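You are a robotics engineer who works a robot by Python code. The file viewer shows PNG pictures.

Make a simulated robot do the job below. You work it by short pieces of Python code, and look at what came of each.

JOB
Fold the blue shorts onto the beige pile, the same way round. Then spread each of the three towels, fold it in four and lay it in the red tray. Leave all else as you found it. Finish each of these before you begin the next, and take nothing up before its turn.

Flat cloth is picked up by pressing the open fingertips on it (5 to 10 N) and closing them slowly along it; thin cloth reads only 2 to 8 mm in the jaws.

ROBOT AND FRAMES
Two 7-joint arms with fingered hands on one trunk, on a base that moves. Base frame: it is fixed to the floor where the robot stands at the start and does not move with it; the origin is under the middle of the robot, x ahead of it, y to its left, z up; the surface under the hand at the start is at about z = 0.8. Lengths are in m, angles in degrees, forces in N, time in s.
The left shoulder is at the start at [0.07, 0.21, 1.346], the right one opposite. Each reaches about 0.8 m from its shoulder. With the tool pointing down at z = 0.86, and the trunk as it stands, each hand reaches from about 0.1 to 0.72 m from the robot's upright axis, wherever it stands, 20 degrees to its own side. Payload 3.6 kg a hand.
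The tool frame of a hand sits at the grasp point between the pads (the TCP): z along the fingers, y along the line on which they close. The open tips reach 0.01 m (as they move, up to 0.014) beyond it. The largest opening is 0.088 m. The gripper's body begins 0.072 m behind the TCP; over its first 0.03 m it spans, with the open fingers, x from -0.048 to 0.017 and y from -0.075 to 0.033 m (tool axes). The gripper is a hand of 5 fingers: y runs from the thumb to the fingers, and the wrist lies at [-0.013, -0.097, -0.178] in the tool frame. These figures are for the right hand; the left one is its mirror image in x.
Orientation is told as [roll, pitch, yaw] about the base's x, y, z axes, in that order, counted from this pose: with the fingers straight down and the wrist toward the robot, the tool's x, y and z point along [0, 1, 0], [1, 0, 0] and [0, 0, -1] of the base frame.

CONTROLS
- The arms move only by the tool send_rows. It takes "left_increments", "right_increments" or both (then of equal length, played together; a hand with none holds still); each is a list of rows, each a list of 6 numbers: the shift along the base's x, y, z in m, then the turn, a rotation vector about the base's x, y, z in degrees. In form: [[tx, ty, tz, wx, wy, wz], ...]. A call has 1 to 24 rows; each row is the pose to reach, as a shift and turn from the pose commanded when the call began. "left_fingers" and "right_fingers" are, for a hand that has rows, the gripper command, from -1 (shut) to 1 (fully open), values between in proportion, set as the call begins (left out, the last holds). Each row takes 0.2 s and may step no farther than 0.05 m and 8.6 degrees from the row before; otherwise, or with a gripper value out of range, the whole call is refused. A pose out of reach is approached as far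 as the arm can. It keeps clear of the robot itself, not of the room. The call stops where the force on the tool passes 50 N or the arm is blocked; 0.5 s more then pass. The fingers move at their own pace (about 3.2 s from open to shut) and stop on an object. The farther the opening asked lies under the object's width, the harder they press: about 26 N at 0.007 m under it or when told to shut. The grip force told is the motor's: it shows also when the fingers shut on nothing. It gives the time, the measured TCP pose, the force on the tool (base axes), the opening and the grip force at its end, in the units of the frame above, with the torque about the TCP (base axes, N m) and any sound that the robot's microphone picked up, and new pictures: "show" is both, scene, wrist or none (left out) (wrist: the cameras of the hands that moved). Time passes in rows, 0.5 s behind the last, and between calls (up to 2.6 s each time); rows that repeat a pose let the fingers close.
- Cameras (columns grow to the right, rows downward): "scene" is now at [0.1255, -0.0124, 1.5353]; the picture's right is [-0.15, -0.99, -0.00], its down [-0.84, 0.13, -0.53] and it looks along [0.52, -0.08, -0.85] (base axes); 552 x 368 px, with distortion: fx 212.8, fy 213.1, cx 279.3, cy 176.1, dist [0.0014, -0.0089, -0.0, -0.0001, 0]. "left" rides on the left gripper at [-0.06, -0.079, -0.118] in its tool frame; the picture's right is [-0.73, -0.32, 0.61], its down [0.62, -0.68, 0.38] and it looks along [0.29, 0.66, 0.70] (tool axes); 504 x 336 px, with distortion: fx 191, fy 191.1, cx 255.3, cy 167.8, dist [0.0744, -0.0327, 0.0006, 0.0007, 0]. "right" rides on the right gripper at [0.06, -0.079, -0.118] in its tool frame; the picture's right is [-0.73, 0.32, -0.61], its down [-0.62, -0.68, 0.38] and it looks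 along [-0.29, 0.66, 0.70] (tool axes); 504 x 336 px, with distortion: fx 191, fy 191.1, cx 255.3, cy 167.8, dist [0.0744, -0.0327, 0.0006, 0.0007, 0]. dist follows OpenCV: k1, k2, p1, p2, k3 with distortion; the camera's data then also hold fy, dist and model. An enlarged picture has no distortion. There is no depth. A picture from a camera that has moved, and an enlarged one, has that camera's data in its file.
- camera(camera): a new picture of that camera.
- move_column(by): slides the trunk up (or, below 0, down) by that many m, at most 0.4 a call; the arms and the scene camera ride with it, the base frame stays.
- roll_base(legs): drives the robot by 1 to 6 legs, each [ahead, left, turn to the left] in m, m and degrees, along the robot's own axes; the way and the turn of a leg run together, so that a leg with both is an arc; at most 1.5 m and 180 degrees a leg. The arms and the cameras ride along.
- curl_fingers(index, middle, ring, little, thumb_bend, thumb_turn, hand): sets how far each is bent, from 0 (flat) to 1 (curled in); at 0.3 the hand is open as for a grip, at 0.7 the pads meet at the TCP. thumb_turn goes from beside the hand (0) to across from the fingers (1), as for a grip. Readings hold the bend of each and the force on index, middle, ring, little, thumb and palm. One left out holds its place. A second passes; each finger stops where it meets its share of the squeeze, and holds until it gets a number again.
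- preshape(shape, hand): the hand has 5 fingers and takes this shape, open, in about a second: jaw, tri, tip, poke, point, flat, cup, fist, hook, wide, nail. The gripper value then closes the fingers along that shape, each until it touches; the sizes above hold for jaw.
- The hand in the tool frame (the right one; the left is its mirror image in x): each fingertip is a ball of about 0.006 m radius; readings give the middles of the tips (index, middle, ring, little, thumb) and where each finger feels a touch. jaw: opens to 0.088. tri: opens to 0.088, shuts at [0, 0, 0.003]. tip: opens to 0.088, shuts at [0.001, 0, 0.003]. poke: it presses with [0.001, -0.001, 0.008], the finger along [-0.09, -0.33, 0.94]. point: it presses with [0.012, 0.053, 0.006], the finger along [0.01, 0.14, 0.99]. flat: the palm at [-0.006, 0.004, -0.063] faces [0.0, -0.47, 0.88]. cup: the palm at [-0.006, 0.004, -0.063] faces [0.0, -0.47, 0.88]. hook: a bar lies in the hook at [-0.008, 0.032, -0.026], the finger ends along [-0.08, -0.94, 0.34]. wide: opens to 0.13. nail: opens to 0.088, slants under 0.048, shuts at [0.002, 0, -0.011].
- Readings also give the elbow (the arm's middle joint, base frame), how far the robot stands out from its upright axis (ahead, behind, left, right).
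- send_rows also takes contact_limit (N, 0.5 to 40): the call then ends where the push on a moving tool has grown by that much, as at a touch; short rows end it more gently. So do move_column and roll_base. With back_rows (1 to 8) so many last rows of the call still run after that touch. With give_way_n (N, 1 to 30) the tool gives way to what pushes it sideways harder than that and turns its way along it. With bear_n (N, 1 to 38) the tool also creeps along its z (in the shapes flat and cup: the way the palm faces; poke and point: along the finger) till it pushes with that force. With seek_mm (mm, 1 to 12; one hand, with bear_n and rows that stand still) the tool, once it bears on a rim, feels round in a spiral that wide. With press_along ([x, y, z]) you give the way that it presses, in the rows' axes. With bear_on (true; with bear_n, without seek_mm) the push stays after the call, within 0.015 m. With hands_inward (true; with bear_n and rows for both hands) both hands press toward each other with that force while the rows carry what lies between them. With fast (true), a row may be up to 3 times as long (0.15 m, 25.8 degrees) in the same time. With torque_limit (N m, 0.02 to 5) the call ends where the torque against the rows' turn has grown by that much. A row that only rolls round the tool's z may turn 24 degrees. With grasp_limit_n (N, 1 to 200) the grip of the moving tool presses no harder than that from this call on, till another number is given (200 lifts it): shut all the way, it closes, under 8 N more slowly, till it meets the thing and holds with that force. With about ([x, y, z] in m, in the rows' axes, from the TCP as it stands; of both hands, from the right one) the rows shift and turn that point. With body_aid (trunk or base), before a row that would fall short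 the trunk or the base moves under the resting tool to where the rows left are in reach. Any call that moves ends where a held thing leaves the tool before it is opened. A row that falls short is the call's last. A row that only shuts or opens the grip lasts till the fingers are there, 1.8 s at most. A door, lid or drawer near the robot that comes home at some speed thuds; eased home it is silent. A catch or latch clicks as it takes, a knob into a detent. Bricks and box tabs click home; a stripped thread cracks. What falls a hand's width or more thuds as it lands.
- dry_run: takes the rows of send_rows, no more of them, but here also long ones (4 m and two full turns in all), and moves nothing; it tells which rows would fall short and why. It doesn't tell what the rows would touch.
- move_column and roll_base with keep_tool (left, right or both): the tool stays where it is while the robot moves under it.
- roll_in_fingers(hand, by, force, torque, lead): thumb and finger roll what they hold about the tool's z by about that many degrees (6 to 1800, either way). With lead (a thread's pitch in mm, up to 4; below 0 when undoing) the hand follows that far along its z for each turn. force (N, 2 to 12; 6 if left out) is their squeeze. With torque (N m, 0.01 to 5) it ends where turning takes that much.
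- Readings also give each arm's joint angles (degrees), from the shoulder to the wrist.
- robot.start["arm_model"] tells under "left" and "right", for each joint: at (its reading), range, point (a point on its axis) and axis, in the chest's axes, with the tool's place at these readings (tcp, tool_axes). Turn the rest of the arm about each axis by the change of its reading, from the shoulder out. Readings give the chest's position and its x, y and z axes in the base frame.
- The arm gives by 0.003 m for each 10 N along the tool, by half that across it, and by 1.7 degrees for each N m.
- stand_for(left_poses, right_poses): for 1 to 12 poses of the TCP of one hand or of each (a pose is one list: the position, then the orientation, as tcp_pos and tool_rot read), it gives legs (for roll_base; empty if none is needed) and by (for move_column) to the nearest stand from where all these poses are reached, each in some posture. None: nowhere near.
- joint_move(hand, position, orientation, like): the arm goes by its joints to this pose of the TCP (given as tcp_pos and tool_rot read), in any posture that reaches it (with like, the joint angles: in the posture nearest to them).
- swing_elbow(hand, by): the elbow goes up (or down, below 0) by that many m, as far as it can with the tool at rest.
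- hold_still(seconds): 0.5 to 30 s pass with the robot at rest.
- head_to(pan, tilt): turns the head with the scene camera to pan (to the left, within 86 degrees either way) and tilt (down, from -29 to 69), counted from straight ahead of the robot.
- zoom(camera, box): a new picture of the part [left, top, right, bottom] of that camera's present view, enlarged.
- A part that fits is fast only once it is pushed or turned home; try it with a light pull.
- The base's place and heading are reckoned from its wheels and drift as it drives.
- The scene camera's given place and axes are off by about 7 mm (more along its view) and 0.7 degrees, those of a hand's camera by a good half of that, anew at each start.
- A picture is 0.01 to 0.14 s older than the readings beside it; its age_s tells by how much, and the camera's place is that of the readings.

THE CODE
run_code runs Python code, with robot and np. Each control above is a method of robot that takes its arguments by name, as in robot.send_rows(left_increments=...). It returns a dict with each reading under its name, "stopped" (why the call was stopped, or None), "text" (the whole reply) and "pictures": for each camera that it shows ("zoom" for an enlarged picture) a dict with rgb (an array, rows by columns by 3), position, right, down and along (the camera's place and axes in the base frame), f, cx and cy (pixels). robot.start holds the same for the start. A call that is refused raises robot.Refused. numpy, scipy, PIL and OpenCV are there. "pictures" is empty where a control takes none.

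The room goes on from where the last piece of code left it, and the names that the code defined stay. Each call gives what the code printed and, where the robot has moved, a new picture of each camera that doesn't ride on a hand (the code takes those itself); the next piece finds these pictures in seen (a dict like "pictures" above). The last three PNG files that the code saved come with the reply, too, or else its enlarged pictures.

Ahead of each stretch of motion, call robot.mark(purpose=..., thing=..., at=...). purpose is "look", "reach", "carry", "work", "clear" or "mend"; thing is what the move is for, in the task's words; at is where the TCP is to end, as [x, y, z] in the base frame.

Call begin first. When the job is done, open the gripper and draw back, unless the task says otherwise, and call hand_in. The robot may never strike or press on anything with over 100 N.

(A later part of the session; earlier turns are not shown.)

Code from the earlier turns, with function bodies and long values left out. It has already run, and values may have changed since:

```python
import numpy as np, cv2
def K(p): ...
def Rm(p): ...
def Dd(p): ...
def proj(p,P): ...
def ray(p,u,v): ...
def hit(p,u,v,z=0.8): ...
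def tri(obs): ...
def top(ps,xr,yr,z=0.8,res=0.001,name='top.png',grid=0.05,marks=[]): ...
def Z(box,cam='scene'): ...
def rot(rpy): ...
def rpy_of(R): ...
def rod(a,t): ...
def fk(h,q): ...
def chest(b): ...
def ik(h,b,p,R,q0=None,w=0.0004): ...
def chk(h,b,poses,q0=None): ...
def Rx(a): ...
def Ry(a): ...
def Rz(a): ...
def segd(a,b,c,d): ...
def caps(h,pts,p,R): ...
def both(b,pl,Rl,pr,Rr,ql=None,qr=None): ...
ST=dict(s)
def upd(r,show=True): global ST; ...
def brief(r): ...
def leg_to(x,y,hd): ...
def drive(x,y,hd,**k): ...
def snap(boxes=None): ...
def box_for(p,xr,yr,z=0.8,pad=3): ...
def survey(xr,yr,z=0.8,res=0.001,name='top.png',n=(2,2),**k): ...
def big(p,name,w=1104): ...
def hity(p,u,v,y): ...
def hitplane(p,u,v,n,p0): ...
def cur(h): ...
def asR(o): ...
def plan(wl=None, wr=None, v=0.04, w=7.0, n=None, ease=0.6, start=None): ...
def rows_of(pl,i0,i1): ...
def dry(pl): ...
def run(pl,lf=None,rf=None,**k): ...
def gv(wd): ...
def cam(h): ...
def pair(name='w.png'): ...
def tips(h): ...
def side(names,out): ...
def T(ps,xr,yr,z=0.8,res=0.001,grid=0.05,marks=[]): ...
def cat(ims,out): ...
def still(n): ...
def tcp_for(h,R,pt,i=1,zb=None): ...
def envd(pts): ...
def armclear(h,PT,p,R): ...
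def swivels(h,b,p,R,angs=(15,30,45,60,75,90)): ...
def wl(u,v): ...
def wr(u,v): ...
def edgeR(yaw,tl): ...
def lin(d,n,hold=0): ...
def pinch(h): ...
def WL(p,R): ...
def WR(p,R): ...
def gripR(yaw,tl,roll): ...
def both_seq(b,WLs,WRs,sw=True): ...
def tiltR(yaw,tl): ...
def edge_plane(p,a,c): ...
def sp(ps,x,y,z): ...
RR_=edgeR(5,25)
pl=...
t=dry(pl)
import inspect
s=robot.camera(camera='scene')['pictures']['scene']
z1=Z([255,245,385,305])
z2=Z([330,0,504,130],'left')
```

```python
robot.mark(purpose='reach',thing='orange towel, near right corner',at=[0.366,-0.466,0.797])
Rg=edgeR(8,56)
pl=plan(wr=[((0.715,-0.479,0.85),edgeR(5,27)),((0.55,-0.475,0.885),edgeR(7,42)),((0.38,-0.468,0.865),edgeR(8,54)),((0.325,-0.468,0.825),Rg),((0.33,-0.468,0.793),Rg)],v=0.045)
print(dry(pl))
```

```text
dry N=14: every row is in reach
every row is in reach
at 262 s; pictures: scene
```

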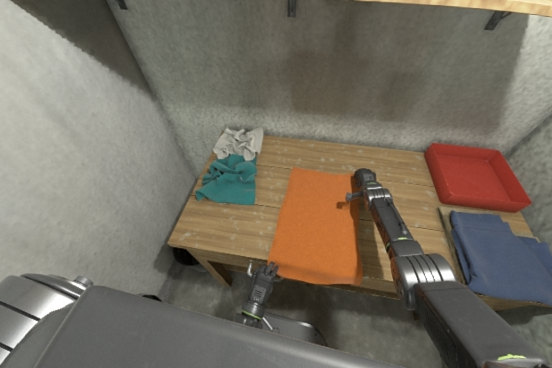

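```python
r=run(pl,rf=gv(0.066))
Lb,Rb=pair()
z1=Z([255,235,395,325]); big(z1,'z.png',1104)
print(tips('right'))
```

```text
t=265.8 stop=None
 L p[0.3357, -0.2235, 0.8019] r[0.1, -55.8, -7.9] F[1.9, 0.3, -0.2] w0.0000 ff[0.0, 0.1, 0.1, 0.0, 0.0, 0.0] el[0.0521, 0.019, 1.015] q[-13, 24, -63, 82, -113, -67, 131]
 R p[0.3293, -0.4675, 0.7925] r[0.0, -55.9, 7.8] F[-0.4, 2.4, 1.9] w0.0660 ff[0.0, 0.1, 0.0, 0.1, 0.0, 0.1] el[-0.056, -0.522, 1.037] q[-36, 4, -4, 82, -4, 47, 3]
 extra {'stopped': None, 'text': "clock: 265.8\nleft_tcp_pos: [0.3357, -0.2235, 0.8019]\nleft_tool_rot: [0.1, -55.8, -7.9]\nleft_contact_force: [1.9, 0.3, -0.2]\nleft_wrist_torque: [-0.06, -0.12, -0.1]\nleft_gripper_width: 0.0\nleft_finger_force: 26.4\nleft_shape: tri\nleft_bend: [0.7, 0.71, 1.0, 1.0, 0.7, 1.0]\nleft_finger forces: [0.0, 0.1, 0.1, 0.0, 0.0, 0.0]\nleft_fingertips: [[-0.008, 0.001, 0.0034], [0.0065, 0.0021, 0.0033], [0.0217, -0.0034, -0.0552], [0.0312, -0.0052, -0.0595], [-0.0003, -0.0078, 0.0027]]\nleft_joint angles: [-13.0, 24.2, -63.1, 81.6, -113.1, -67.0, 130.8]\nleft_elbow: [0.0521, 0.019, 1.015]\nright_tcp_pos: [0.3293, -0.4675, 0.7925]\nright_tool_rot: [0.0, -55.9, 7.8]\nright_contact_force: [-0.4, 2.4, 1.9]\nright_wrist_torque: [-0.16, 0.16, -0.37]\nright_gripper_width: 0.066\nright_finger_force: 0.1\nright_shape: tri\nright_bend: [0.39, 0.4, 0.95, 0.96, 0.41, 0.99]\nright_finger forces: [0.0, 0.1, 0.0, 0.1, 0.0, 0.1]\nright_fingertips: [[0.0081, 0.0388, 0.0042], [-0.0066, 0.0382, 0.0036], [-0.0206, -0.0054, -0.0453], [-0.0304, -0.0068, -0.0523], [0.0, -0.0388, 0.0029]]\nright_joint angles: [-36.2, 3.8, -3.9, 82.0, -3.7, 47.4, 3.4]\nright_elbow: [-0.056, -0.522, 1.037]\nright joints allow a turn about the tool's z of: [30.0, -100.0]\ntrunk travel left (down, up): [-0.837, 0.103]\nrobot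 x, y, heading: [0.0339, -0.2949, -0.3]\nstands out: [0.33, 0.27, 0.39, 0.28]\nchest position: [0.0327, -0.2936, 1.3008]\nchest axes: [[1.0, -0.0053, 0.0002], [0.0053, 1.0, -0.0001], [-0.0002, 0.0001, 1.0]]\nhead pan, tilt: [12.0, 51.9]", 'clock': 265.8, 'left_tcp_pos': [0.3357, -0.2235, 0.8019], 'left_tool_rot': [0.1, -55.8, -7.9], 'left_contact_force': [1.9, 0.3, -0.2], 'left_wrist_torque': [-0.06, -0.12, -0.1], 'left_gripper_width': 0.0, 'left_finger_force': 26.4, 'left_shape': 'tri', 'left_bend': [0.7, 0.71, 1.0, 1.0, 0.7, 1.0], 'left_finger forces': [0.0, 0.1, 0.1, 0.0, 0.0, 0.0], 'left_fingertips': [[-0.008, 0.001, 0.0034], [0.0065, 0.0021, 0.0033], [0.0217, -0.0034, -0.0552], [0.0312, -0.0052, -0.0595], [-0.0003, -0.0078, 0.0027]], 'left_joint angles': [-13.0, 24.2, -63.1, 81.6, -113.1, -67.0, 130.8], 'left_elbow': [0.0521, 0.019, 1.015], 'right_tcp_pos': [0.3293, -0.4675, 0.7925], 'right_tool_rot': [0.0, -55.9, 7.8], 'right_contact_force': [-0.4, 2.4, 1.9], 'right_wrist_torque': [-0.16, 0.16, -0.37], 'right_gripper_width': 0.066, 'right_finger_force': 0.1, 'right_shape': 'tri', 'right_bend': [0.39, 0.4, 0.95, 0.96, 0.41, 0.99], 'right_finger forces': [0.0, 0.1, 0.0, 0.1, 0.0, 0.1], 'right_fingertips': [[0.0081, 0.0388, 0.0042], [-0.0066, 0.0382, 0.0036], [-0.0206, -0.0054, -0.0453], [-0.0304, -0.0068, -0.0523], [0.0, -0.0388, 0.0029]], 'right_joint angles': [-36.2, 3.8, -3.9, 82.0, -3.7, 47.4, 3.4], 'right_elbow': [-0.056, -0.522, 1.037], "right joints allow a turn about the tool's z of": [30.0, -100.0], 'trunk travel left (down, up)': [-0.837, 0.103], 'robot x, y, heading': [0.0339, -0.2949, -0.3], 'stands out': [0.33, 0.27, 0.39, 0.28], 'chest position': [0.0327, -0.2936, 1.3008], 'chest axes': [[1.0, -0.0053, 0.0002], [0.0053, 1.0, -0.0001], [-0.0002, 0.0001,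 1.0]], 'head pan, tilt': [12.0, 51.9], 'pictures': {}}
[[ 0.3532 -0.4561  0.8223]
 [ 0.3544 -0.4707  0.8221]
 [ 0.2919 -0.4934  0.8134]
 [ 0.2867 -0.504   0.8162]
 [ 0.3101 -0.4701  0.7587]]
at 266 s; pictures: scene, w.png, z.png
```

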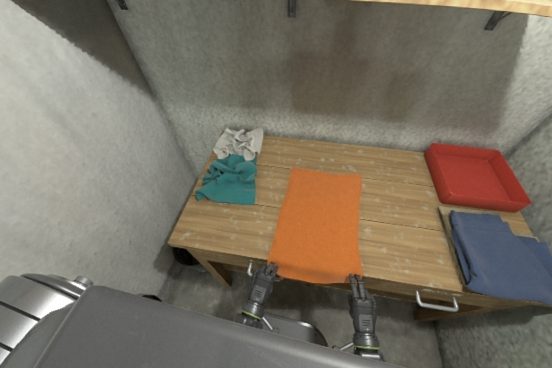

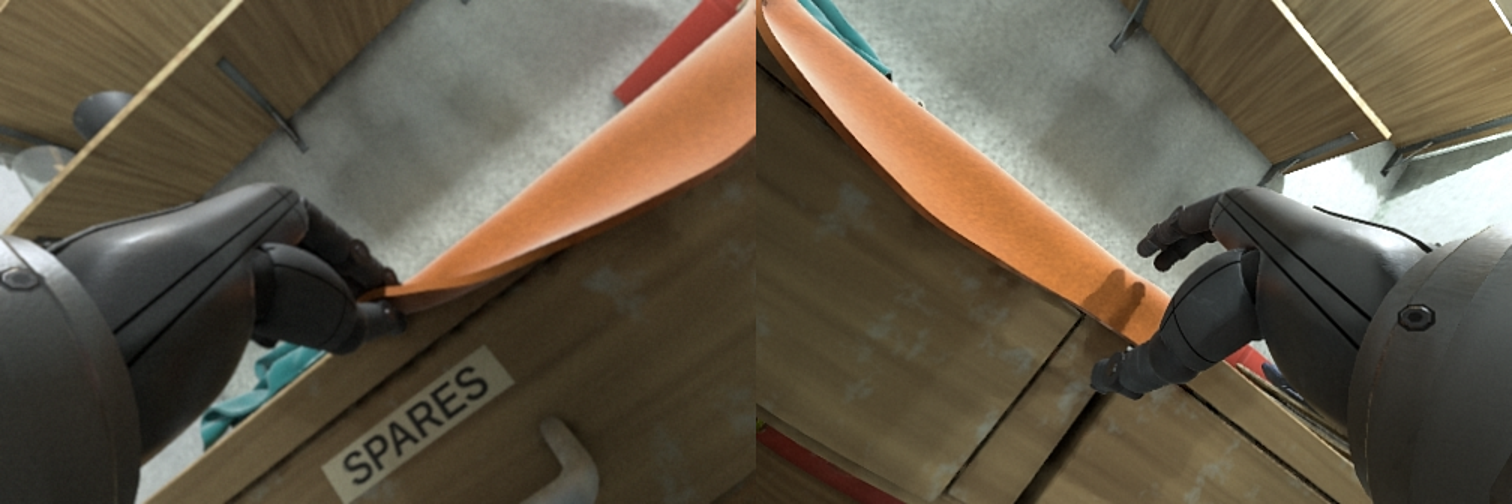

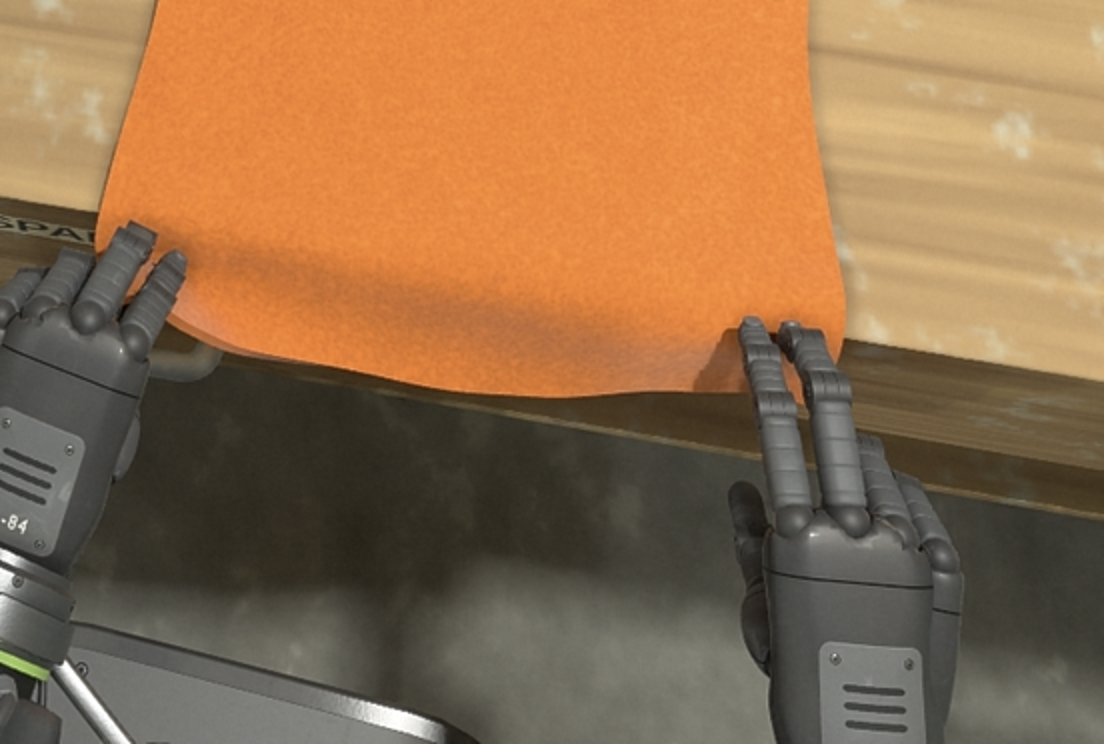

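```python
_upd=upd
import io,contextlib
def upd(r,show=True):
    buf=io.StringIO()
    with contextlib.redirect_stdout(buf):
        o=_upd(r,show)
    t=buf.getvalue()
    print('\n'.join(l for l in t.split('\n') if l and not l.startswith(' extra')))
    return o
zr=Z([160,140,310,280],'right'); big(zr,'zr.png',1000)
print(zr['rgb'].shape, Rb['position'])
```

```text
(332, 504, 3) [ 0.1814 -0.4275  0.793 ]
at 266 s; pictures: zr.png
```

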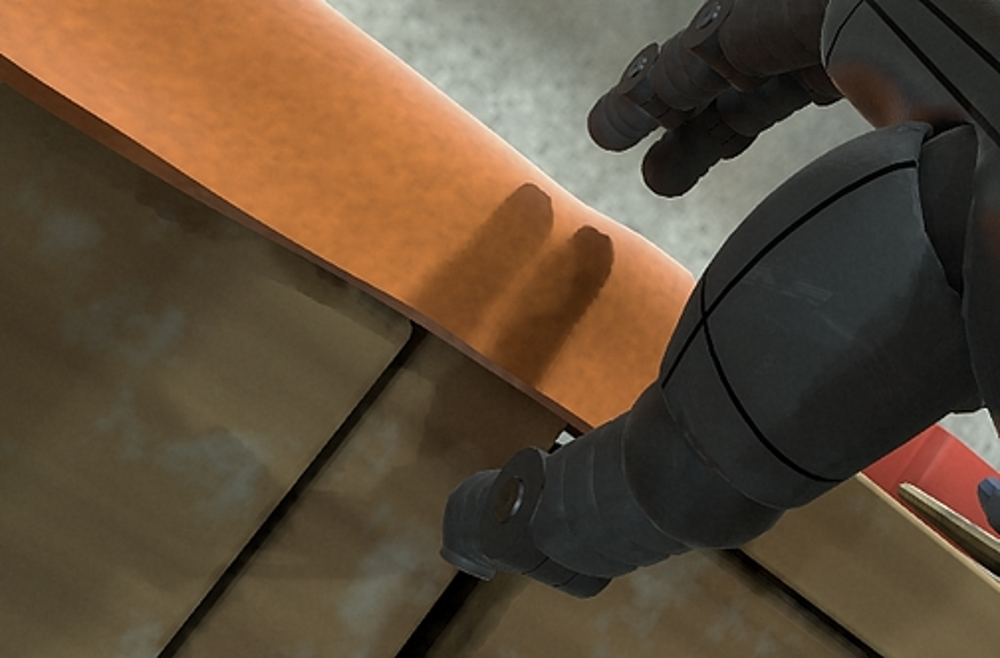

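```python
k=504/1000
for (u,v) in [(100,105),(300,243),(420,312),(540,392),(590,427)]:
    print([np.round(hitplane(zr,u*k,v*k,np.array([1,0,0.]),np.array([x,0,0])),4).tolist() for x in (0.34,0.35,0.36)])
print('top')
for (u,v) in [(450,103),(580,200),(690,272)]:
    print(np.round(hitplane(zr,u*k,v*k,np.array([1,0,0.]),np.array([0.37,0,0])),4).tolist())
print('table edge', [np.round(hitplane(zr,u*k,v*k,np.array([1,0,0.]),np.array([0.37,0,0])),4).tolist() for u,v in [(865,472),(990,570),(745,552)]])
k2=z1['rgb'].shape[1]/1104
for (u,v) in [(560,397),(690,392),(735,392),(803,403)]:
    print([np.round(hit(z1,u*k2,v*k2,z),4).tolist() for z in (0.775,0.785)])
print('edge',np.round(hit(z1,850*k2,340*k2,0.80),4),np.round(hit(z1,1100*k2,380*k2,0.80),4))
for n_,(u,v) in dict(index=(750,325),middle=(790,328),thumb=(743,492)).items():
    print(n_,np.round(hit(z1,u*k2,v*k2,0.822 if n_!='thumb' else 0.759),4))
```

```text
[[0.34, -0.3879, 0.7711], [0.35, -0.3854, 0.7697], [0.36, -0.3829, 0.7683]]
[[0.34, -0.4258, 0.7725], [0.35, -0.4256, 0.7712], [0.36, -0.4255, 0.7699]]
[[0.34, -0.4486, 0.7752], [0.35, -0.4499, 0.7741], [0.36, -0.4513, 0.773]]
[[0.34, -0.4739, 0.7766], [0.35, -0.4768, 0.7756], [0.36, -0.4797, 0.7745]]
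[[0.34, -0.485, 0.777], [0.35, -0.4886, 0.776], [0.36, -0.4923, 0.775]]
top
[0.37, -0.4308, 0.8086]
[0.37, -0.4645, 0.8098]
[0.37, -0.4933, 0.8126]
table edge [[0.37, -0.5542, 0.8023], [0.37, -0.5945, 0.8025], [0.37, -0.5411, 0.7726]]
[[0.3331, -0.3908, 0.775], [0.3307, -0.3893, 0.785]]
[[0.3453, -0.441, 0.775], [0.3427, -0.4387, 0.785]]
[[0.3489, -0.4584, 0.775], [0.3463, -0.4559, 0.785]]
[[0.3503, -0.4846, 0.775], [0.3477, -0.4818, 0.785]]
edge [ 0.3703 -0.4957  0.8   ] [ 0.3751 -0.589   0.8   ]
index [ 0.3614 -0.452   0.822 ]
middle [ 0.3634 -0.4668  0.822 ]
thumb [ 0.3173 -0.4657  0.759 ]
at 266 s; pictures: none, as the robot has not moved
```

```python
pl=plan(wr=[((0.369,-0.465,0.795),Rg)],v=0.02)
r=run(pl)
Lb,Rb=pair()
print(tips('right'))
```

```text
t=266.8 stop=None
 L p[0.3359, -0.2236, 0.8018] r[0.1, -55.8, -7.9] F[1.5, 0.5, -0.1] w0.0000 ff[0.1, 0.1, 0.0, 0.0, 0.0, 0.1] el[0.052, 0.018, 1.015] q[-13, 24, -63, 82, -113, -67, 131]
 R p[0.3683, -0.4647, 0.794] r[0.2, -56.2, 8.2] F[-1.3, 1.6, 1.1] w0.0660 ff[0.0, 0.0, 0.0, 0.0, 0.0, 0.0] el[-0.031, -0.523, 1.024] q[-31, 4, -5, 81, -4, 44, 4]
[[ 0.3919 -0.4531  0.8239]
 [ 0.3933 -0.4678  0.8237]
 [ 0.3311 -0.491   0.8147]
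 [ 0.326  -0.5017  0.8174]
 [ 0.3493 -0.4674  0.7601]]
at 267 s; pictures: scene, w.png
```

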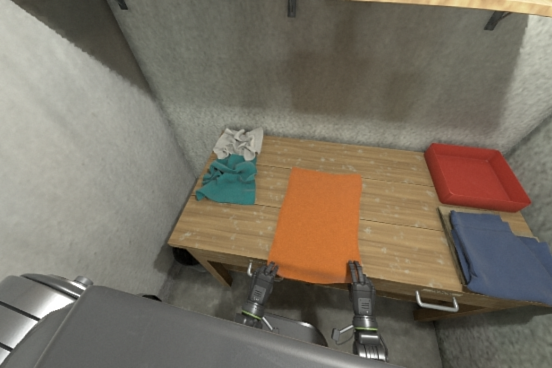

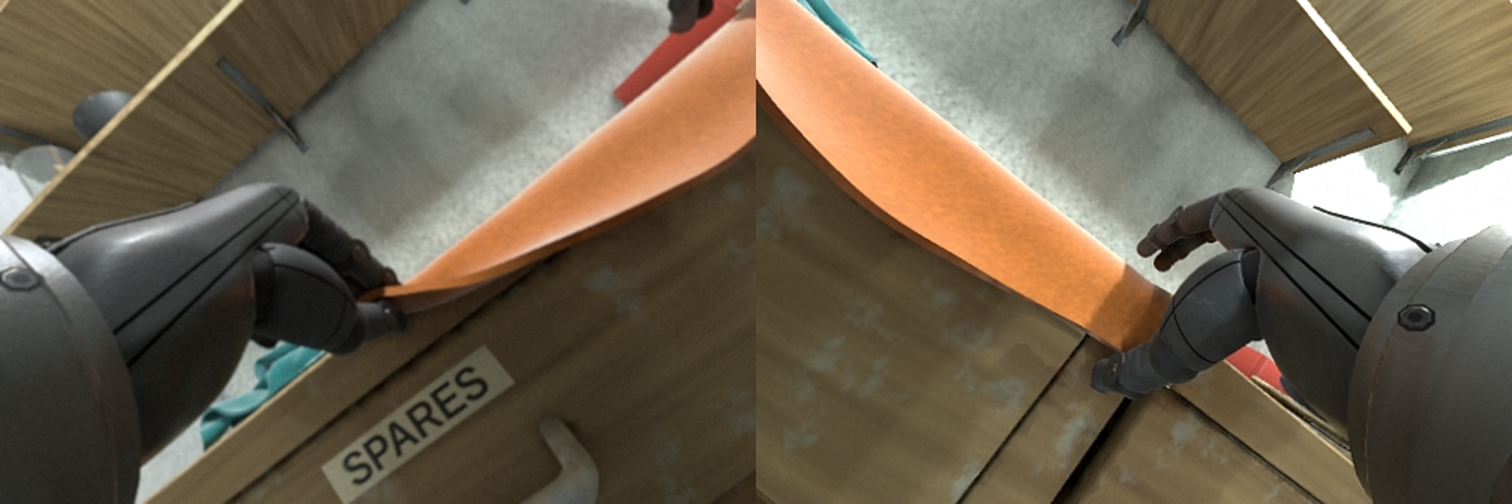

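```python
rows=[]
for i in range(1,14):
    s=min(1,max(0,(i-1)/11)); 
    rows.append([-0.022*s,-0.001*s,0.008*min(1,i/12),0,0,0])
r=robot.send_rows(right_increments=rows,right_fingers=-1); upd(r)
Lb,Rb=pair()
z1=Z([255,235,395,325]); big(z1,'z.png',1104)
```

```text
Traceback (most recent call last):
  File "code97", line 6, in <module>
    r=robot.send_rows(right_increments=rows,right_fingers=-1); upd(r)
                                                               ~~~^^^
  File "code94", line 7, in upd
    o=_upd(r,show)
  File "code8", line 7, in upd
    if show: brief(r)
             ~~~~~^^^
  File "code8", line 14, in brief
    known=set(s.keys())
              ^^^^^^
AttributeError: 'int' object has no attribute 'keys'
at 272 s; pictures: scene
```

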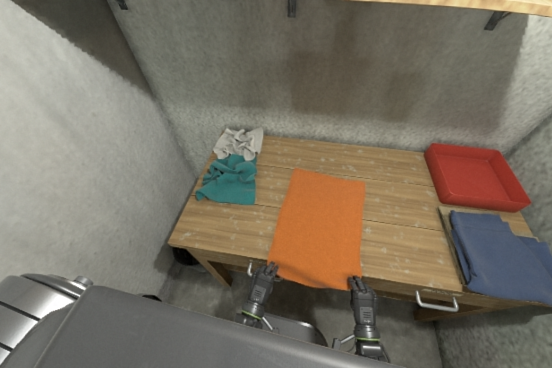

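```python
def brief(r):
    print('t=%s stop=%s'%(r.get('clock'),r.get('stopped')))
    for h in ('left','right'):
        if h+'_tcp_pos' in r:
            print(' %s p%s r%s F%s w%.4f g%s ff%s el%s q%s'%(h[0].upper(),r[h+'_tcp_pos'],r[h+'_tool_rot'],r[h+'_contact_force'],r[h+'_gripper_width'],r.get(h+'_finger_force'),r.get(h+'_finger forces'),r.get(h+'_elbow'),[int(round(a)) for a in r.get(h+'_joint angles',[])]))
    for k_ in r:
        if 'sound' in k_ or 'hear' in k_ or 'note' in k_ or 'short' in k_: print('  ',k_,r[k_])
    known=set(robot.start.keys())
    ex={k_:r[k_] for k_ in r if k_ not in known and k_ not in ('stopped','text','pictures')}
    if ex: print('  more:',ex)
upd(r)
print(r['text'])
Lb,Rb=pair()
z1=Z([255,235,395,325]); big(z1,'z.png',1104)
ps,raw=survey((0.28,0.85),(-0.6,-0.12),z=0.803,res=0.0006)
```

```text
t=272.2 stop=None
 L p[0.3358, -0.2236, 0.8019] r[0.1, -55.8, -7.9] F[1.3, 0.0, -0.4] w0.0000 g25.9 ff[0.0, 0.1, 0.0, 0.0, 0.1, 0.0] el[0.052, 0.019, 1.015] q[-13, 24, -63, 82, -113, -67, 131]
 R p[0.3462, -0.4661, 0.8025] r[0.2, -56.2, 8.3] F[-0.7, 1.6, 1.3] w0.0016 g22.6 ff[0.0, 0.0, 0.1, 0.0, 0.1, 0.0] el[-0.051, -0.524, 1.034] q[-35, 4, -4, 84, -4, 44, 4]
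  more: {"right joints allow a turn about the tool's z of": [30.0, -100.0]}
clock: 272.2
left_tcp_pos: [0.3358, -0.2236, 0.8019]
left_tool_rot: [0.1, -55.8, -7.9]
left_contact_force: [1.3, 0.0, -0.4]
left_wrist_torque: [-0.04, -0.11, -0.03]
left_gripper_width: 0.0
left_finger_force: 25.9
left_shape: tri
left_bend: [0.7, 0.71, 1.0, 1.0, 0.7, 1.0]
left_finger forces: [0.0, 0.1, 0.0, 0.0, 0.1, 0.0]
left_fingertips: [[-0.008, 0.001, 0.0034], [0.0065, 0.0021, 0.0033], [0.0217, -0.0034, -0.0552], [0.0312, -0.0052, -0.0595], [-0.0003, -0.0078, 0.0027]]
left_joint angles: [-13.0, 24.2, -63.1, 81.6, -113.1, -67.1, 130.8]
left_elbow: [0.052, 0.019, 1.015]
right_tcp_pos: [0.3462, -0.4661, 0.8025]
right_tool_rot: [0.2, -56.2, 8.3]
right_contact_force: [-0.7, 1.6, 1.3]
right_wrist_torque: [-0.12, 0.03, -0.27]
right_gripper_width: 0.0016
right_finger_force: 22.6
right_shape: tri
right_bend: [0.7, 0.71, 1.0, 1.0, 0.67, 1.0]
right_finger forces: [0.0, 0.0, 0.1, 0.0, 0.1, 0.0]
right_fingertips: [[0.0093, 0.002, 0.0024], [-0.006, 0.0036, 0.0027], [-0.0211, -0.0054, -0.0527], [-0.0309, -0.0044, -0.0584], [0.0008, -0.0053, 0.0]]
right_joint angles: [-35.2, 4.3, -4.4, 84.3, -3.7, 44.4, 3.9]
right_elbow: [-0.051, -0.524, 1.034]
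right joints allow a turn about the tool's z of: [30.0, -100.0]
trunk travel left (down, up): [-0.837, 0.103]
robot x, y, heading: [0.0339, -0.2949, -0.3]
stands out: [0.33, 0.27, 0.39, 0.28]
chest position: [0.0328, -0.2937, 1.3008]
chest axes: [[1.0, -0.0053, 0.0001], [0.0053, 1.0, 0.0], [-0.0001, 0.0, 1.0]]
head pan, tilt: [12.0, 51.9]
at 273 s; pictures: w.png, z.png, top.png
```

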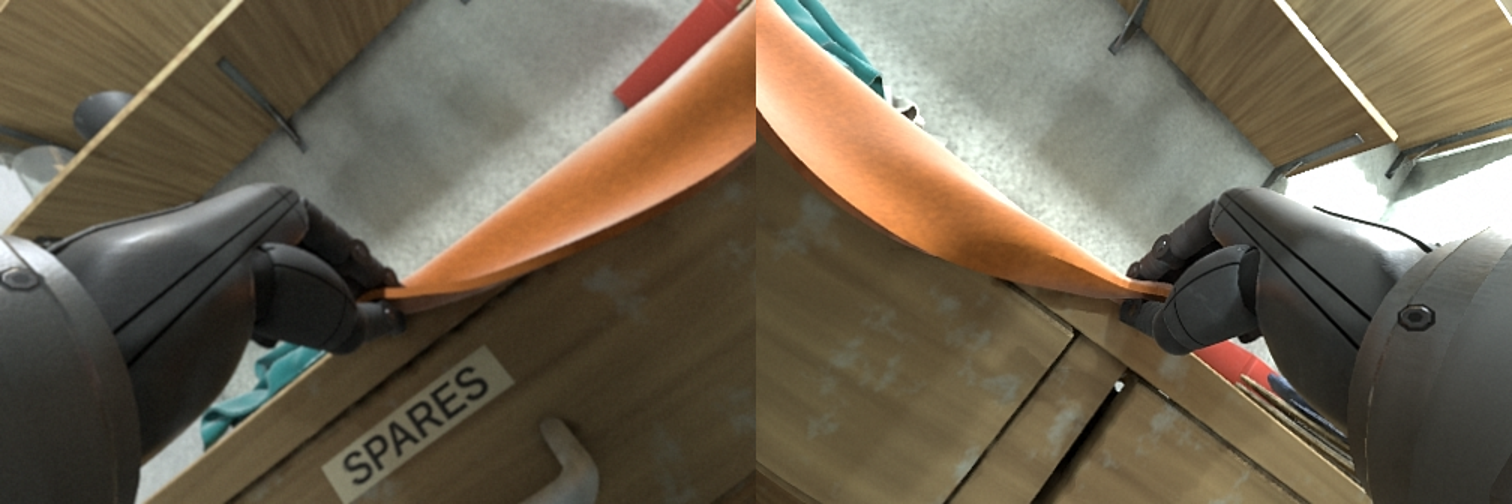

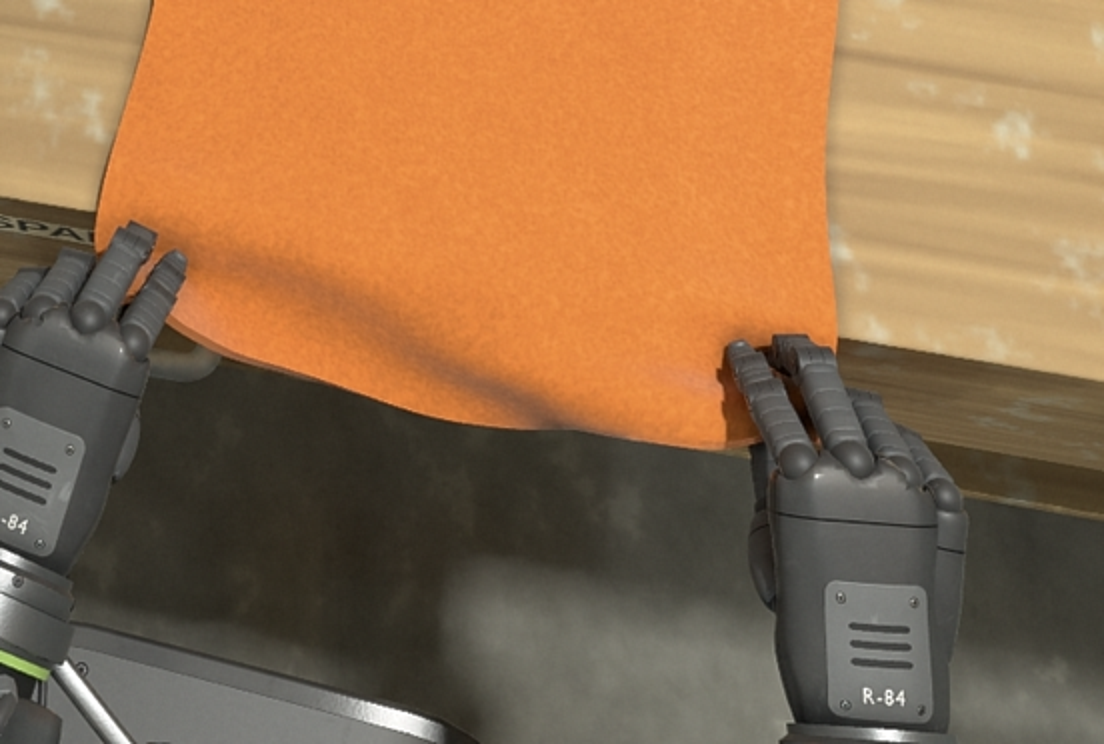

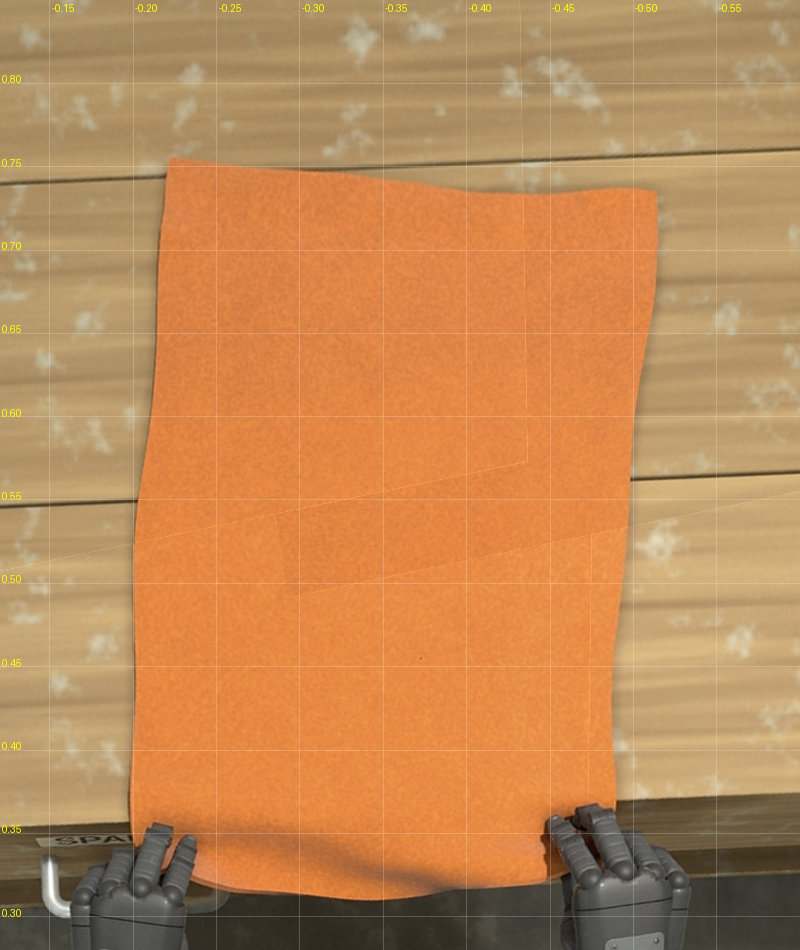

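```python
pL,RL=cur('left'); pR,RR=cur('right')
def foldwps(p0,pe,yaw0,yaw1,t0=56,t1=-4,zt=0.803,k=0.92):
    p0=np.array(p0);pe=np.array(pe)
    D=np.linalg.norm(pe[:2]-p0[:2])
    W=[]
    for f,hf,tl in [(0.12,0.27,t0-8),(0.3,0.62,t0-22),(0.5,0.95,t0-36),(0.7,0.66,t1+12),(0.88,0.32,t1+4)]:
        xy=p0[:2]+(pe[:2]-p0[:2])*f
        W.append((np.array([xy[0],xy[1],zt+hf*k*D/2+0.008*f]),edgeR(yaw0+(yaw1-yaw0)*f,tl)))
    W.append((pe,edgeR(yaw1,t1)))
    return W
WLs=foldwps(pL,(0.725,-0.243,0.835),-8,-10); WRs=foldwps(pR,(0.695,-0.488,0.835),8,0)
for a,b in zip(WLs,WRs): print(np.round(a[0],3),np.round(b[0],3))
pl=plan(wl=WLs,wr=WRs,v=0.03)
print(dry(pl))
for b in [(0.034,-0.295,0,1.30),(0.034,-0.295,0,1.22),(0.034,-0.295,0,1.18),(0.10,-0.35,0,1.25),(0.10,-0.35,0,1.30)]:
    print(b); 
    try: print(both_seq(b,[(pL,RL)]+WLs,[(pR,RR)]+WRs))
    except Exception as e: print('err',e)
```

```text
.108
r d0.29  | 30: j6 68 [ 0.16 -0.64  0.95] 0.18 sh090 | 45: j6 67 [ 0.18 -0.69  0.98] 0.15 sh090 | 60: j6 65 [ 0.2  -0.73  1.03] 0.16 sh090 | 80: j6 62 [ 0.24 -0.76  1.11] 0.22 sh090
L 0.000 0.0 [ 21 -11 -11 101  -9 -79   1] [ 0.24 -0.15  0.95] | R 0.000 0.0 [ 17  14 -13 110   8 -79  15] [ 0.22 -0.58  0.94] clear 0.102
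r d0.39  | 30: j6 71 [ 0.23 -0.62  0.96] 0.15 table0 | 45: j6 68 [ 0.24 -0.67  1.  ] 0.17 table0 | 60: j6 64 [ 0.26 -0.7   1.04] 0.20 table0 | 80: j6 57 [ 0.29 -0.73  1.11] 0.20 table4
L 0.000 0.0 [ 35 -11  -8  69  -6 -69   2] [ 0.3  -0.15  0.99] | R 0.000 0.0 [ 29  11 -14  83   9 -73  12] [ 0.28 -0.56  0.97] clear 0.097
r d0.49  | 30: j6 65 [ 0.28 -0.59  0.98] 0.14 table0 | 45: j6 62 [ 0.3  -0.63  1.01] 0.16 table4 | 60: j6 58 [ 0.31 -0.66  1.04] 0.16 table4 | 80: j6 50 [ 0.33 -0.68  1.1 ] 0.16 table4
L 0.000 0.0 [ 53 -11  -6  34  -4 -54   3] [ 0.36 -0.15  1.06] | R 0.000 0.0 [ 39   7 -15  61  10 -66  10] [ 0.32 -0.54  1.  ] clear 0.096
r d0.54  | 30: j6 58 [ 0.33 -0.57  1.01] 0.14 table4 | 45: j6 56 [ 0.33 -0.59  1.03] 0.14 table4 | 60: j6 52 [ 0.34 -0.61  1.06] 0.14 table4 | 80: j6 46 [ 0.36 -0.63  1.1 ] 0.14 table4
None
(0.034, -0.295, 0, 1.18)
L 0.000 0.0 [ -20   35  -60  115 -104  -60  109] [0.03 0.07 0.93] | R 0.000 0.0 [-49   6  -4 117  -4  26   4] [-0.11 -0.54  0.96] clear 0.120
r d0.36  | 30: j6 37 [-0.08 -0.63  0.96] 0.14 table4 | 45: j6 45 [-0.04 -0.68  0.97] 0.12 sh090 | 60: j6 56 [ 0.01 -0.71  0.97] 0.09 sh090 | 80: j6 72 [ 0.08 -0.74  0.98] 0.07 sh090
L 0.000 0.0 [-14  37 -57 129 -77 -56  85] [0.06 0.08 0.92] | R 0.000 0.0 [-46   6  -4 131  -3  -1   5] [-0.09 -0.54  0.95] clear 0.117
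r d0.30  | 30: j6 22 [-0.06 -0.64  0.96] 0.11 table4 | 45: j6 35 [-0.02 -0.7   0.97] 0.10 sh090 | 60: j6 49 [ 0.04 -0.74  0.98] 0.07 sh090 | 80: j6 66 [ 0.12 -0.76  1.01] 0.08 sh090
L 0.000 0.0 [  9  34 -53 139 -30 -72  57] [0.16 0.06 0.92] | R 0.002 0.2 [-25   8  -4 142   0 -46   5] [ 0.   -0.55  0.89] clear 0.113
r d0.25  | 30: j6 43 [ 0.03 -0.65  0.92] 0.14 sh090 | 45: j6 47 [ 0.07 -0.7   0.94] 0.09 sh090 | 60: j6 53 [ 0.11 -0.74  0.98] 0.07 sh090 | 80: j6 63 [ 0.17 -0.78  1.04] 0.13 sh090
L 0.000 0.1 [ 83  41 -98 130  21 -79  90] [0.35 0.09 1.15] | R 0.000 0.1 [ 19  44 -29 136  13 -79  46] [ 0.21 -0.71  0.97] clear 0.108
r d0.28  | 30: j6 77 [ 0.19 -0.64  0.91] 0.15 table0 | 45: j6 74 [ 0.2  -0.69  0.95] 0.16 sh090 | 60: j6 71 [ 0.22 -0.74  1.01] 0.16 sh090 | 80: j6 66 [ 0.25 -0.77  1.09] 0.21 sh090
L 0.000 0.0 [ 82  34 -97 104  37 -64  76] [0.37 0.06 1.14] | R 0.000 0.0 [ 32  37 -35 113  22 -79  40] [ 0.26 -0.68  0.98] clear 0.102
r d0.38  | 30: j6 78 [ 0.25 -0.62  0.93] 0.11 table0 | 45: j6 74 [ 0.26 -0.67  0.97] 0.14 table0 | 60: j6 69 [ 0.27 -0.71  1.01] 0.17 table0 | 80: j6 61 [ 0.29 -0.73  1.09] 0.20 table4
L 0.000 0.0 [ 78  22 -96  74  50 -53  58] [ 0.39 -0.    1.11] | R 0.000 0.0 [ 40  28 -38  87  26 -73  32] [ 0.3  -0.64  0.98] clear 0.097
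r d0.47  | 30: j6 71 [ 0.29 -0.6   0.95] 0.11 table0 | 45: j6 68 [ 0.3  -0.64  0.98] 0.13 table0 | 60: j6 63 [ 0.32 -0.66  1.02] 0.16 table4 | 80: j6 55 [ 0.33 -0.69  1.08] 0.16 table4
L 0.000 0.0 [ 74   8 -91  44  62 -47  36] [ 0.4  -0.07  1.09] | R 0.000 0.0 [ 47  21 -39  67  28 -68  26] [ 0.34 -0.6   1.  ] clear 0.096
r d0.53  | 30: j6 65 [ 0.33 -0.58  0.98] 0.12 table0 | 45: j6 62 [ 0.34 -0.6   1.  ] 0.14 table4 | 60: j6 58 [ 0.35 -0.63  1.03] 0.14 table4 | 80: j6 51 [ 0.36 -0.64  1.07] 0.14 table4
None
(0.1, -0.35, 0, 1.25)
L 0.000 0.0 [ -24   39  -64   99 -114  -72  128] [0.08 0.03 1.01] | R 0.000 0.0 [-51  -1  -9  99  -6  44  -3] [-0.05 -0.55  1.03] clear 0.120
r d0.43  | 30: j6 123 [ 0.32 -0.66  1.  ] 0.12 table1 | 45: j6 131 [ 0.35 -0.61  1.01] 0.11 table1 | 60: j6 137 [ 0.36 -0.56  1.01] 0.11 table1 | 80: j6 140 [ 0.36 -0.49  1.02] 0.11 table1
L 0.000 0.0 [-23  46 -59 119 -96 -61 111] [0.1  0.06 1.03] | R 0.000 0.0 [-53  -2  -9 117  -7  20  -2] [-0.06 -0.55  1.04] clear 0.117
r d0.36  | 30: j6 86 [ 0.22 -0.77  1.02] 0.11 table4 | 45: j6 98 [ 0.28 -0.75  1.03] 0.11 table4 | 60: j6 109 [ 0.33 -0.72  1.04] 0.11 table4 | 80: j6 123 [ 0.39 -0.66  1.05] 0.11 table4
L 0.000 0.0 [ -6  51 -58 138 -50 -63  80] [0.17 0.08 1.04] | R 0.000 0.0 [-44  -5 -11 136  -7 -22  -5] [-0.02 -0.53  1.01] clear 0.113
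r d0.28  | 30: j6 53 [ 0.12 -0.75  1.01] 0.09 sh090 | 45: j6 64 [ 0.18 -0.78  1.03] 0.12 sh090 | 60: j6 75 [ 0.24 -0.79  1.05] 0.14 table4 | 80: j6 88 [ 0.33 -0.78  1.09] 0.14 table4
L 0.000 0.0 [ 20  46 -51 140  -2 -77  59] [0.27 0.06 1.04] | R 0.000 0.0 [-17 -14 -10 140 -10 -66  -8] [ 0.11 -0.49  0.96] clear 0.108
r d0.26  | 30: j6 70 [ 0.19 -0.7   0.97] 0.15 sh090 | 45: j6 73 [ 0.23 -0.74  1.01] 0.16 sh090 | 60: j6 75 [ 0.28 -0.78  1.05] 0.21 table0 | 80: j6 78 [ 0.34 -0.79  1.12] 0.22 table4
L 0.000 0.0 [ 31  38 -51 117  15 -73  49] [0.32 0.03 1.04] | R 0.000 0.0 [  1 -15  -3 120 -11 -76  -7] [ 0.21 -0.48  0.95] clear 0.102
r d0.35  | 30: j6 73 [ 0.26 -0.67  0.97] 0.14 table0 | 45: j6 72 [ 0.28 -0.71  1.01] 0.16 table0 | 60: j6 70 [ 0.32 -0.75  1.05] 0.20 table0 | 80: j6 66 [ 0.36 -0.77  1.12] 0.20 table4
L 0.000 0.0 [ 38  27 -52  89  23 -65  39] [ 0.36 -0.02  1.04] | R 0.000 0.0 [ 14 -13   1  96 -12 -73  -3] [ 0.27 -0.49  0.97] clear 0.097
r d0.44  | 30: j6 68 [ 0.31 -0.64  0.99] 0.13 table0 | 45: j6 66 [ 0.33 -0.68  1.01] 0.16 table0 | 60: j6 62 [ 0.35 -0.71  1.05] 0.16 table4 | 80: j6 57 [ 0.39 -0.73  1.11] 0.16 table4
L 0.000 0.0 [ 45  19 -53  67  29 -58  29] [ 0.39 -0.07  1.05] | R 0.000 0.0 [ 24 -12   3  78 -12 -69  -1] [ 0.32 -0.5   0.99] clear 0.096
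r d0.50  | 30: j6 63 [ 0.34 -0.62  1.  ] 0.14 table4 | 45: j6 60 [ 0.36 -0.65  1.03] 0.14 table4 | 60: j6 57 [ 0.38 -0.68  1.06] 0.14 table4 | 80: j6 51 [ 0.41 -0.69  1.11] 0.14 table4
None
(0.1, -0.35, 0, 1.3)
L 0.000 0.0 [ -20   33  -65   85 -116  -75  136] [0.09 0.   1.04] | R 0.000 0.0 [-43  -2  -8  84  -6  52  -3] [-0.02 -0.55  1.06] clear 0.120
r d0.48  | 30: j6 119 [ 0.3  -0.64  1.03] 0.13 table1 | 45: j6 125 [ 0.32 -0.6   1.04] 0.13 table1 | 60: j6 130 [ 0.34 -0.56  1.04] 0.12 table1 | 80: j6 132 [ 0.33 -0.5   1.05] 0.13 table1
L 0.000 0.0 [ -20   41  -61  107 -100  -61  120] [0.1  0.04 1.06] | R 0.000 0.0 [-48  -3  -8 105  -6  27  -2] [-0.03 -0.54  1.07] clear 0.117
r d0.41  | 30: j6 85 [ 0.22 -0.75  1.06] 0.11 table4 | 45: j6 96 [ 0.27 -0.73  1.06] 0.11 table4 | 60: j6 106 [ 0.32 -0.7   1.07] 0.11 table4 | 80: j6 118 [ 0.37 -0.65  1.08] 0.11 table4
L 0.000 0.0 [ -7  48 -60 128 -56 -58  88] [0.16 0.07 1.08] | R 0.000 0.0 [-42  -5 -10 126  -7 -13  -4] [-0.01 -0.53  1.06] clear 0.113
r d0.32  | 30: j6 49 [ 0.12 -0.74  1.06] 0.12 sh090 | 45: j6 61 [ 0.17 -0.77  1.07] 0.14 table4 | 60: j6 72 [ 0.24 -0.78  1.09] 0.14 table4 | 80: j6 85 [ 0.32 -0.77  1.12] 0.14 table4
L 0.000 0.0 [ 17  47 -56 134 -10 -70  64] [0.25 0.07 1.09] | R 0.000 0.0 [-21 -11  -8 133  -9 -55  -6] [ 0.09 -0.5   1.01] clear 0.108
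r d0.29  | 30: j6 60 [ 0.17 -0.7   1.03] 0.15 sh090 | 45: j6 64 [ 0.21 -0.74  1.05] 0.17 sh090 | 60: j6 68 [ 0.26 -0.77  1.09] 0.22 sh090 | 80: j6 73 [ 0.33 -0.78  1.15] 0.22 table4
L 0.000 0.0 [ 30  38 -56 111  11 -65  53] [0.31 0.03 1.08] | R 0.000 0.0 [ -2 -13  -3 113 -10 -66  -5] [ 0.19 -0.5   1.  ] clear 0.102
r d0.38  | 30: j6 64 [ 0.24 -0.67  1.02] 0.19 table0 | 45: j6 64 [ 0.27 -0.71  1.05] 0.20 table4 | 60: j6 63 [ 0.31 -0.74  1.09] 0.20 table4 | 80: j6 61 [ 0.35 -0.76  1.15] 0.20 table4
L 0.000 0.0 [ 38  26 -58  82  22 -56  41] [ 0.36 -0.03  1.09] | R 0.000 0.0 [ 12 -11   1  88 -10 -64  -1] [ 0.27 -0.5   1.01] clear 0.097
r d0.47  | 30: j6 59 [ 0.3  -0.64  1.03] 0.16 table4 | 45: j6 57 [ 0.32 -0.67  1.05] 0.16 table4 | 60: j6 55 [ 0.35 -0.7   1.09] 0.16 table4 | 80: j6 50 [ 0.38 -0.72  1.14] 0.16 table4
L 0.000 0.0 [ 45  16 -58  56  30 -49  30] [ 0.4  -0.08  1.1 ] | R 0.000 0.0 [ 23 -10   3  69 -11 -60   1] [ 0.32 -0.51  1.03] clear 0.096
r d0.53  | 30: j6 54 [ 0.34 -0.61  1.05] 0.14 table4 | 45: j6 52 [ 0.36 -0.64  1.07] 0.14 table4 | 60: j6 49 [ 0.38 -0.66  1.09] 0.14 table4 | 80: j6 44 [ 0.4  -0.67  1.13] 0.14 table4
None
at 273 s; pictures: scene
```

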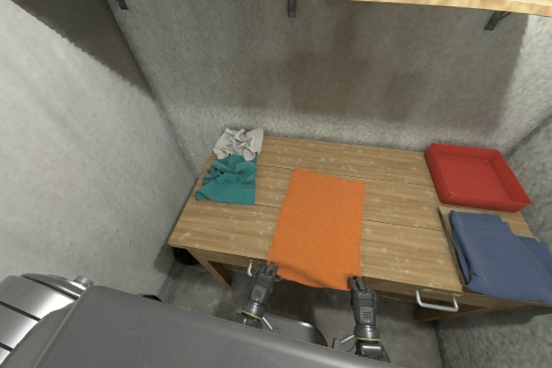

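```python
for a,b in zip(WLs,WRs): print(np.round(a[0],3),np.round(b[0],3))
_=dry(pl)
both_seq((0.034,-0.295,0,1.30),[(pL,RL)]+WLs,[(pR,RR)]+WRs,sw=False)
both_seq((0.034,-0.295,0,1.24),[(pL,RL)]+WLs,[(pR,RR)]+WRs,sw=False)
```

```text
[ 0.383 -0.226  0.852] [ 0.388 -0.469  0.847]
[ 0.453 -0.229  0.917] [ 0.451 -0.473  0.905]
[ 0.53  -0.233  0.977] [ 0.521 -0.477  0.96 ]
[ 0.608 -0.237  0.927] [ 0.59  -0.481  0.915]
[ 0.678 -0.241  0.867] [ 0.653 -0.485  0.861]
[ 0.725 -0.243  0.835] [ 0.695 -0.488  0.835]
dry N=20: left hand would fall short: row 19, 20 (row 19: the arm is stretched; short by 0.009 m and 1.0 degrees; the last pose is in reach with the trunk moved by -0.1 m; with body_aid the robot looks for a place from which the rows are in reach)
L 0.000 0.0 [ -13   25  -63   82 -113  -67  131] [0.05 0.02 1.02] | R 0.000 0.0 [-36   4  -4  85  -4  45   3] [-0.05 -0.53  1.04] clear 0.120
L 0.000 0.0 [-13  30 -58 102 -94 -53 111] [0.06 0.04 1.03] | R 0.000 0.0 [-38   4  -4 104  -4  19   4] [-0.06 -0.53  1.04] clear 0.117
L 0.000 0.0 [  4  35 -59 119 -47 -57  77] [0.14 0.07 1.04] | R 0.000 0.0 [-29   6  -5 121  -1 -21   5] [-0.02 -0.54  1.02] clear 0.113
L 0.000 0.0 [ 25  31 -55 119  -7 -70  56] [0.24 0.05 1.06] | R 0.000 0.0 [ -7   6  -5 123   2 -59   4] [ 0.1  -0.54  0.99] clear 0.108
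L 0.000 0.0 [ 36  22 -54  93  10 -64  46] [0.29 0.01 1.07] | R 0.000 0.0 [ 10   4  -5 100   2 -65   4] [ 0.19 -0.53  1.  ] clear 0.102
L 0.000 0.0 [ 46   9 -54  55  21 -51  33] [ 0.34 -0.06  1.1 ] | R 0.000 0.0 [ 26   3  -5  71   2 -59   4] [ 0.26 -0.52  1.04] clear 0.097
L 0.015 2.5 [ 58  -8 -49  11  31 -32  14] [ 0.37 -0.15  1.16] | R 0.000 0.0 [ 40   1  -5  42   2 -50   4] [ 0.33 -0.51  1.09] clear 0.096
L 0.000 0.0 [ -17   31  -61  100 -109  -63  120] [0.04 0.05 0.97] | R 0.000 0.0 [-43   5  -4 102  -4  35   4] [-0.08 -0.53  1.  ] clear 0.120
L 0.000 0.0 [-14  34 -57 116 -86 -53  98] [0.05 0.06 0.98] | R 0.000 0.0 [-42   5  -4 118  -4   9   5] [-0.08 -0.53  0.99] clear 0.117
L 0.000 0.0 [  5  35 -57 130 -38 -64  66] [0.15 0.07 0.98] | R 0.000 0.0 [-28   7  -5 132  -1 -33   5] [-0.01 -0.54  0.96] clear 0.113
L 0.000 0.1 [ 17  18 -36 126  -5 -79  34] [ 0.21 -0.01  0.96] | R 0.000 0.0 [ -1   6  -5 131   2 -72   5] [ 0.13 -0.54  0.93] clear 0.108
L 0.000 0.0 [ 29  12 -34 100   6 -76  28] [ 0.27 -0.04  0.99] | R 0.000 0.0 [ 14   5  -5 108   3 -76   4] [ 0.21 -0.53  0.95] clear 0.102
L 0.000 0.0 [ 41   4 -34  66  12 -65  21] [ 0.32 -0.08  1.02] | R 0.000 0.0 [ 27   3  -5  80   3 -70   4] [ 0.27 -0.52  0.98] clear 0.097
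L 0.000 0.0 [ 57  -6 -32  25  17 -48  12] [ 0.37 -0.14  1.1 ] | R 0.000 0.0 [ 38   2  -5  58   3 -63   4] [ 0.32 -0.52  1.02] clear 0.096
at 273 s; pictures: scene
```

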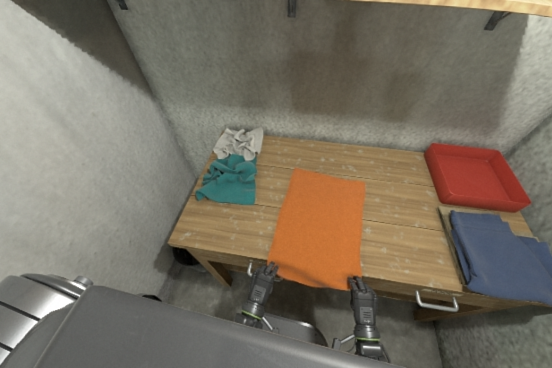

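```python
robot.mark(purpose='work',thing='orange towel, first fold',at=[0.695,-0.488,0.83])
pl=plan(wl=WLs[:5],wr=WRs[:5],v=0.028)
t=dry(pl)
if 'every row' in t:
    r=run(pl)
    r=robot.move_column(by=-0.075,keep_tool='both'); upd(r)
    Lb,Rb=pair()
    ps,raw=survey((0.42,0.85),(-0.6,-0.12),z=0.803,res=0.0006)
```

```text
dry N=19: every row is in reach
t=277.6 stop=None
 L p[0.6789, -0.2413, 0.8665] r[0.2, 0.0, -9.5] F[-0.7, -1.6, 0.3] w0.0000 g26.1 ff[0.1, 0.1, 0.0, 0.0, 0.0, 0.0] el[0.328, -0.075, 1.09] q[43, 6, -45, 55, 15, -52, 28]
 R p[0.654, -0.4855, 0.8607] r[-0.4, 0.1, 0.6] F[0.0, 1.5, 0.1] w0.0000 g26.0 ff[0.0, 0.0, 0.1, 0.1, 0.1, 0.1] el[0.269, -0.563, 1.05] q[28, 13, -22, 70, 10, -58, 17]
  more: {"left joints allow a turn about the tool's z of": [50.0, -50.0], "right joints allow a turn about the tool's z of": [80.0, -70.0]}
t=279.3 stop=None
 L p[0.6787, -0.2407, 0.867] r[0.2, 0.0, -9.5] F[-0.4, -1.9, 0.3] w0.0000 g25.4 ff[0.1, 0.0, 0.0, 0.1, 0.0, 0.0] el[0.335, -0.056, 1.024] q[45, 9, -43, 69, 18, -66, 28]
 R p[0.6542, -0.4861, 0.8618] r[-0.5, 0.0, 0.6] F[0.0, 1.4, 0.1] w0.0000 g25.9 ff[0.1, 0.1, 0.0, 0.0, 0.0, 0.0] el[0.278, -0.575, 0.983] q[31, 15, -20, 82, 12, -71, 17]
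at 279 s; pictures: scene, w.png, top.png
```

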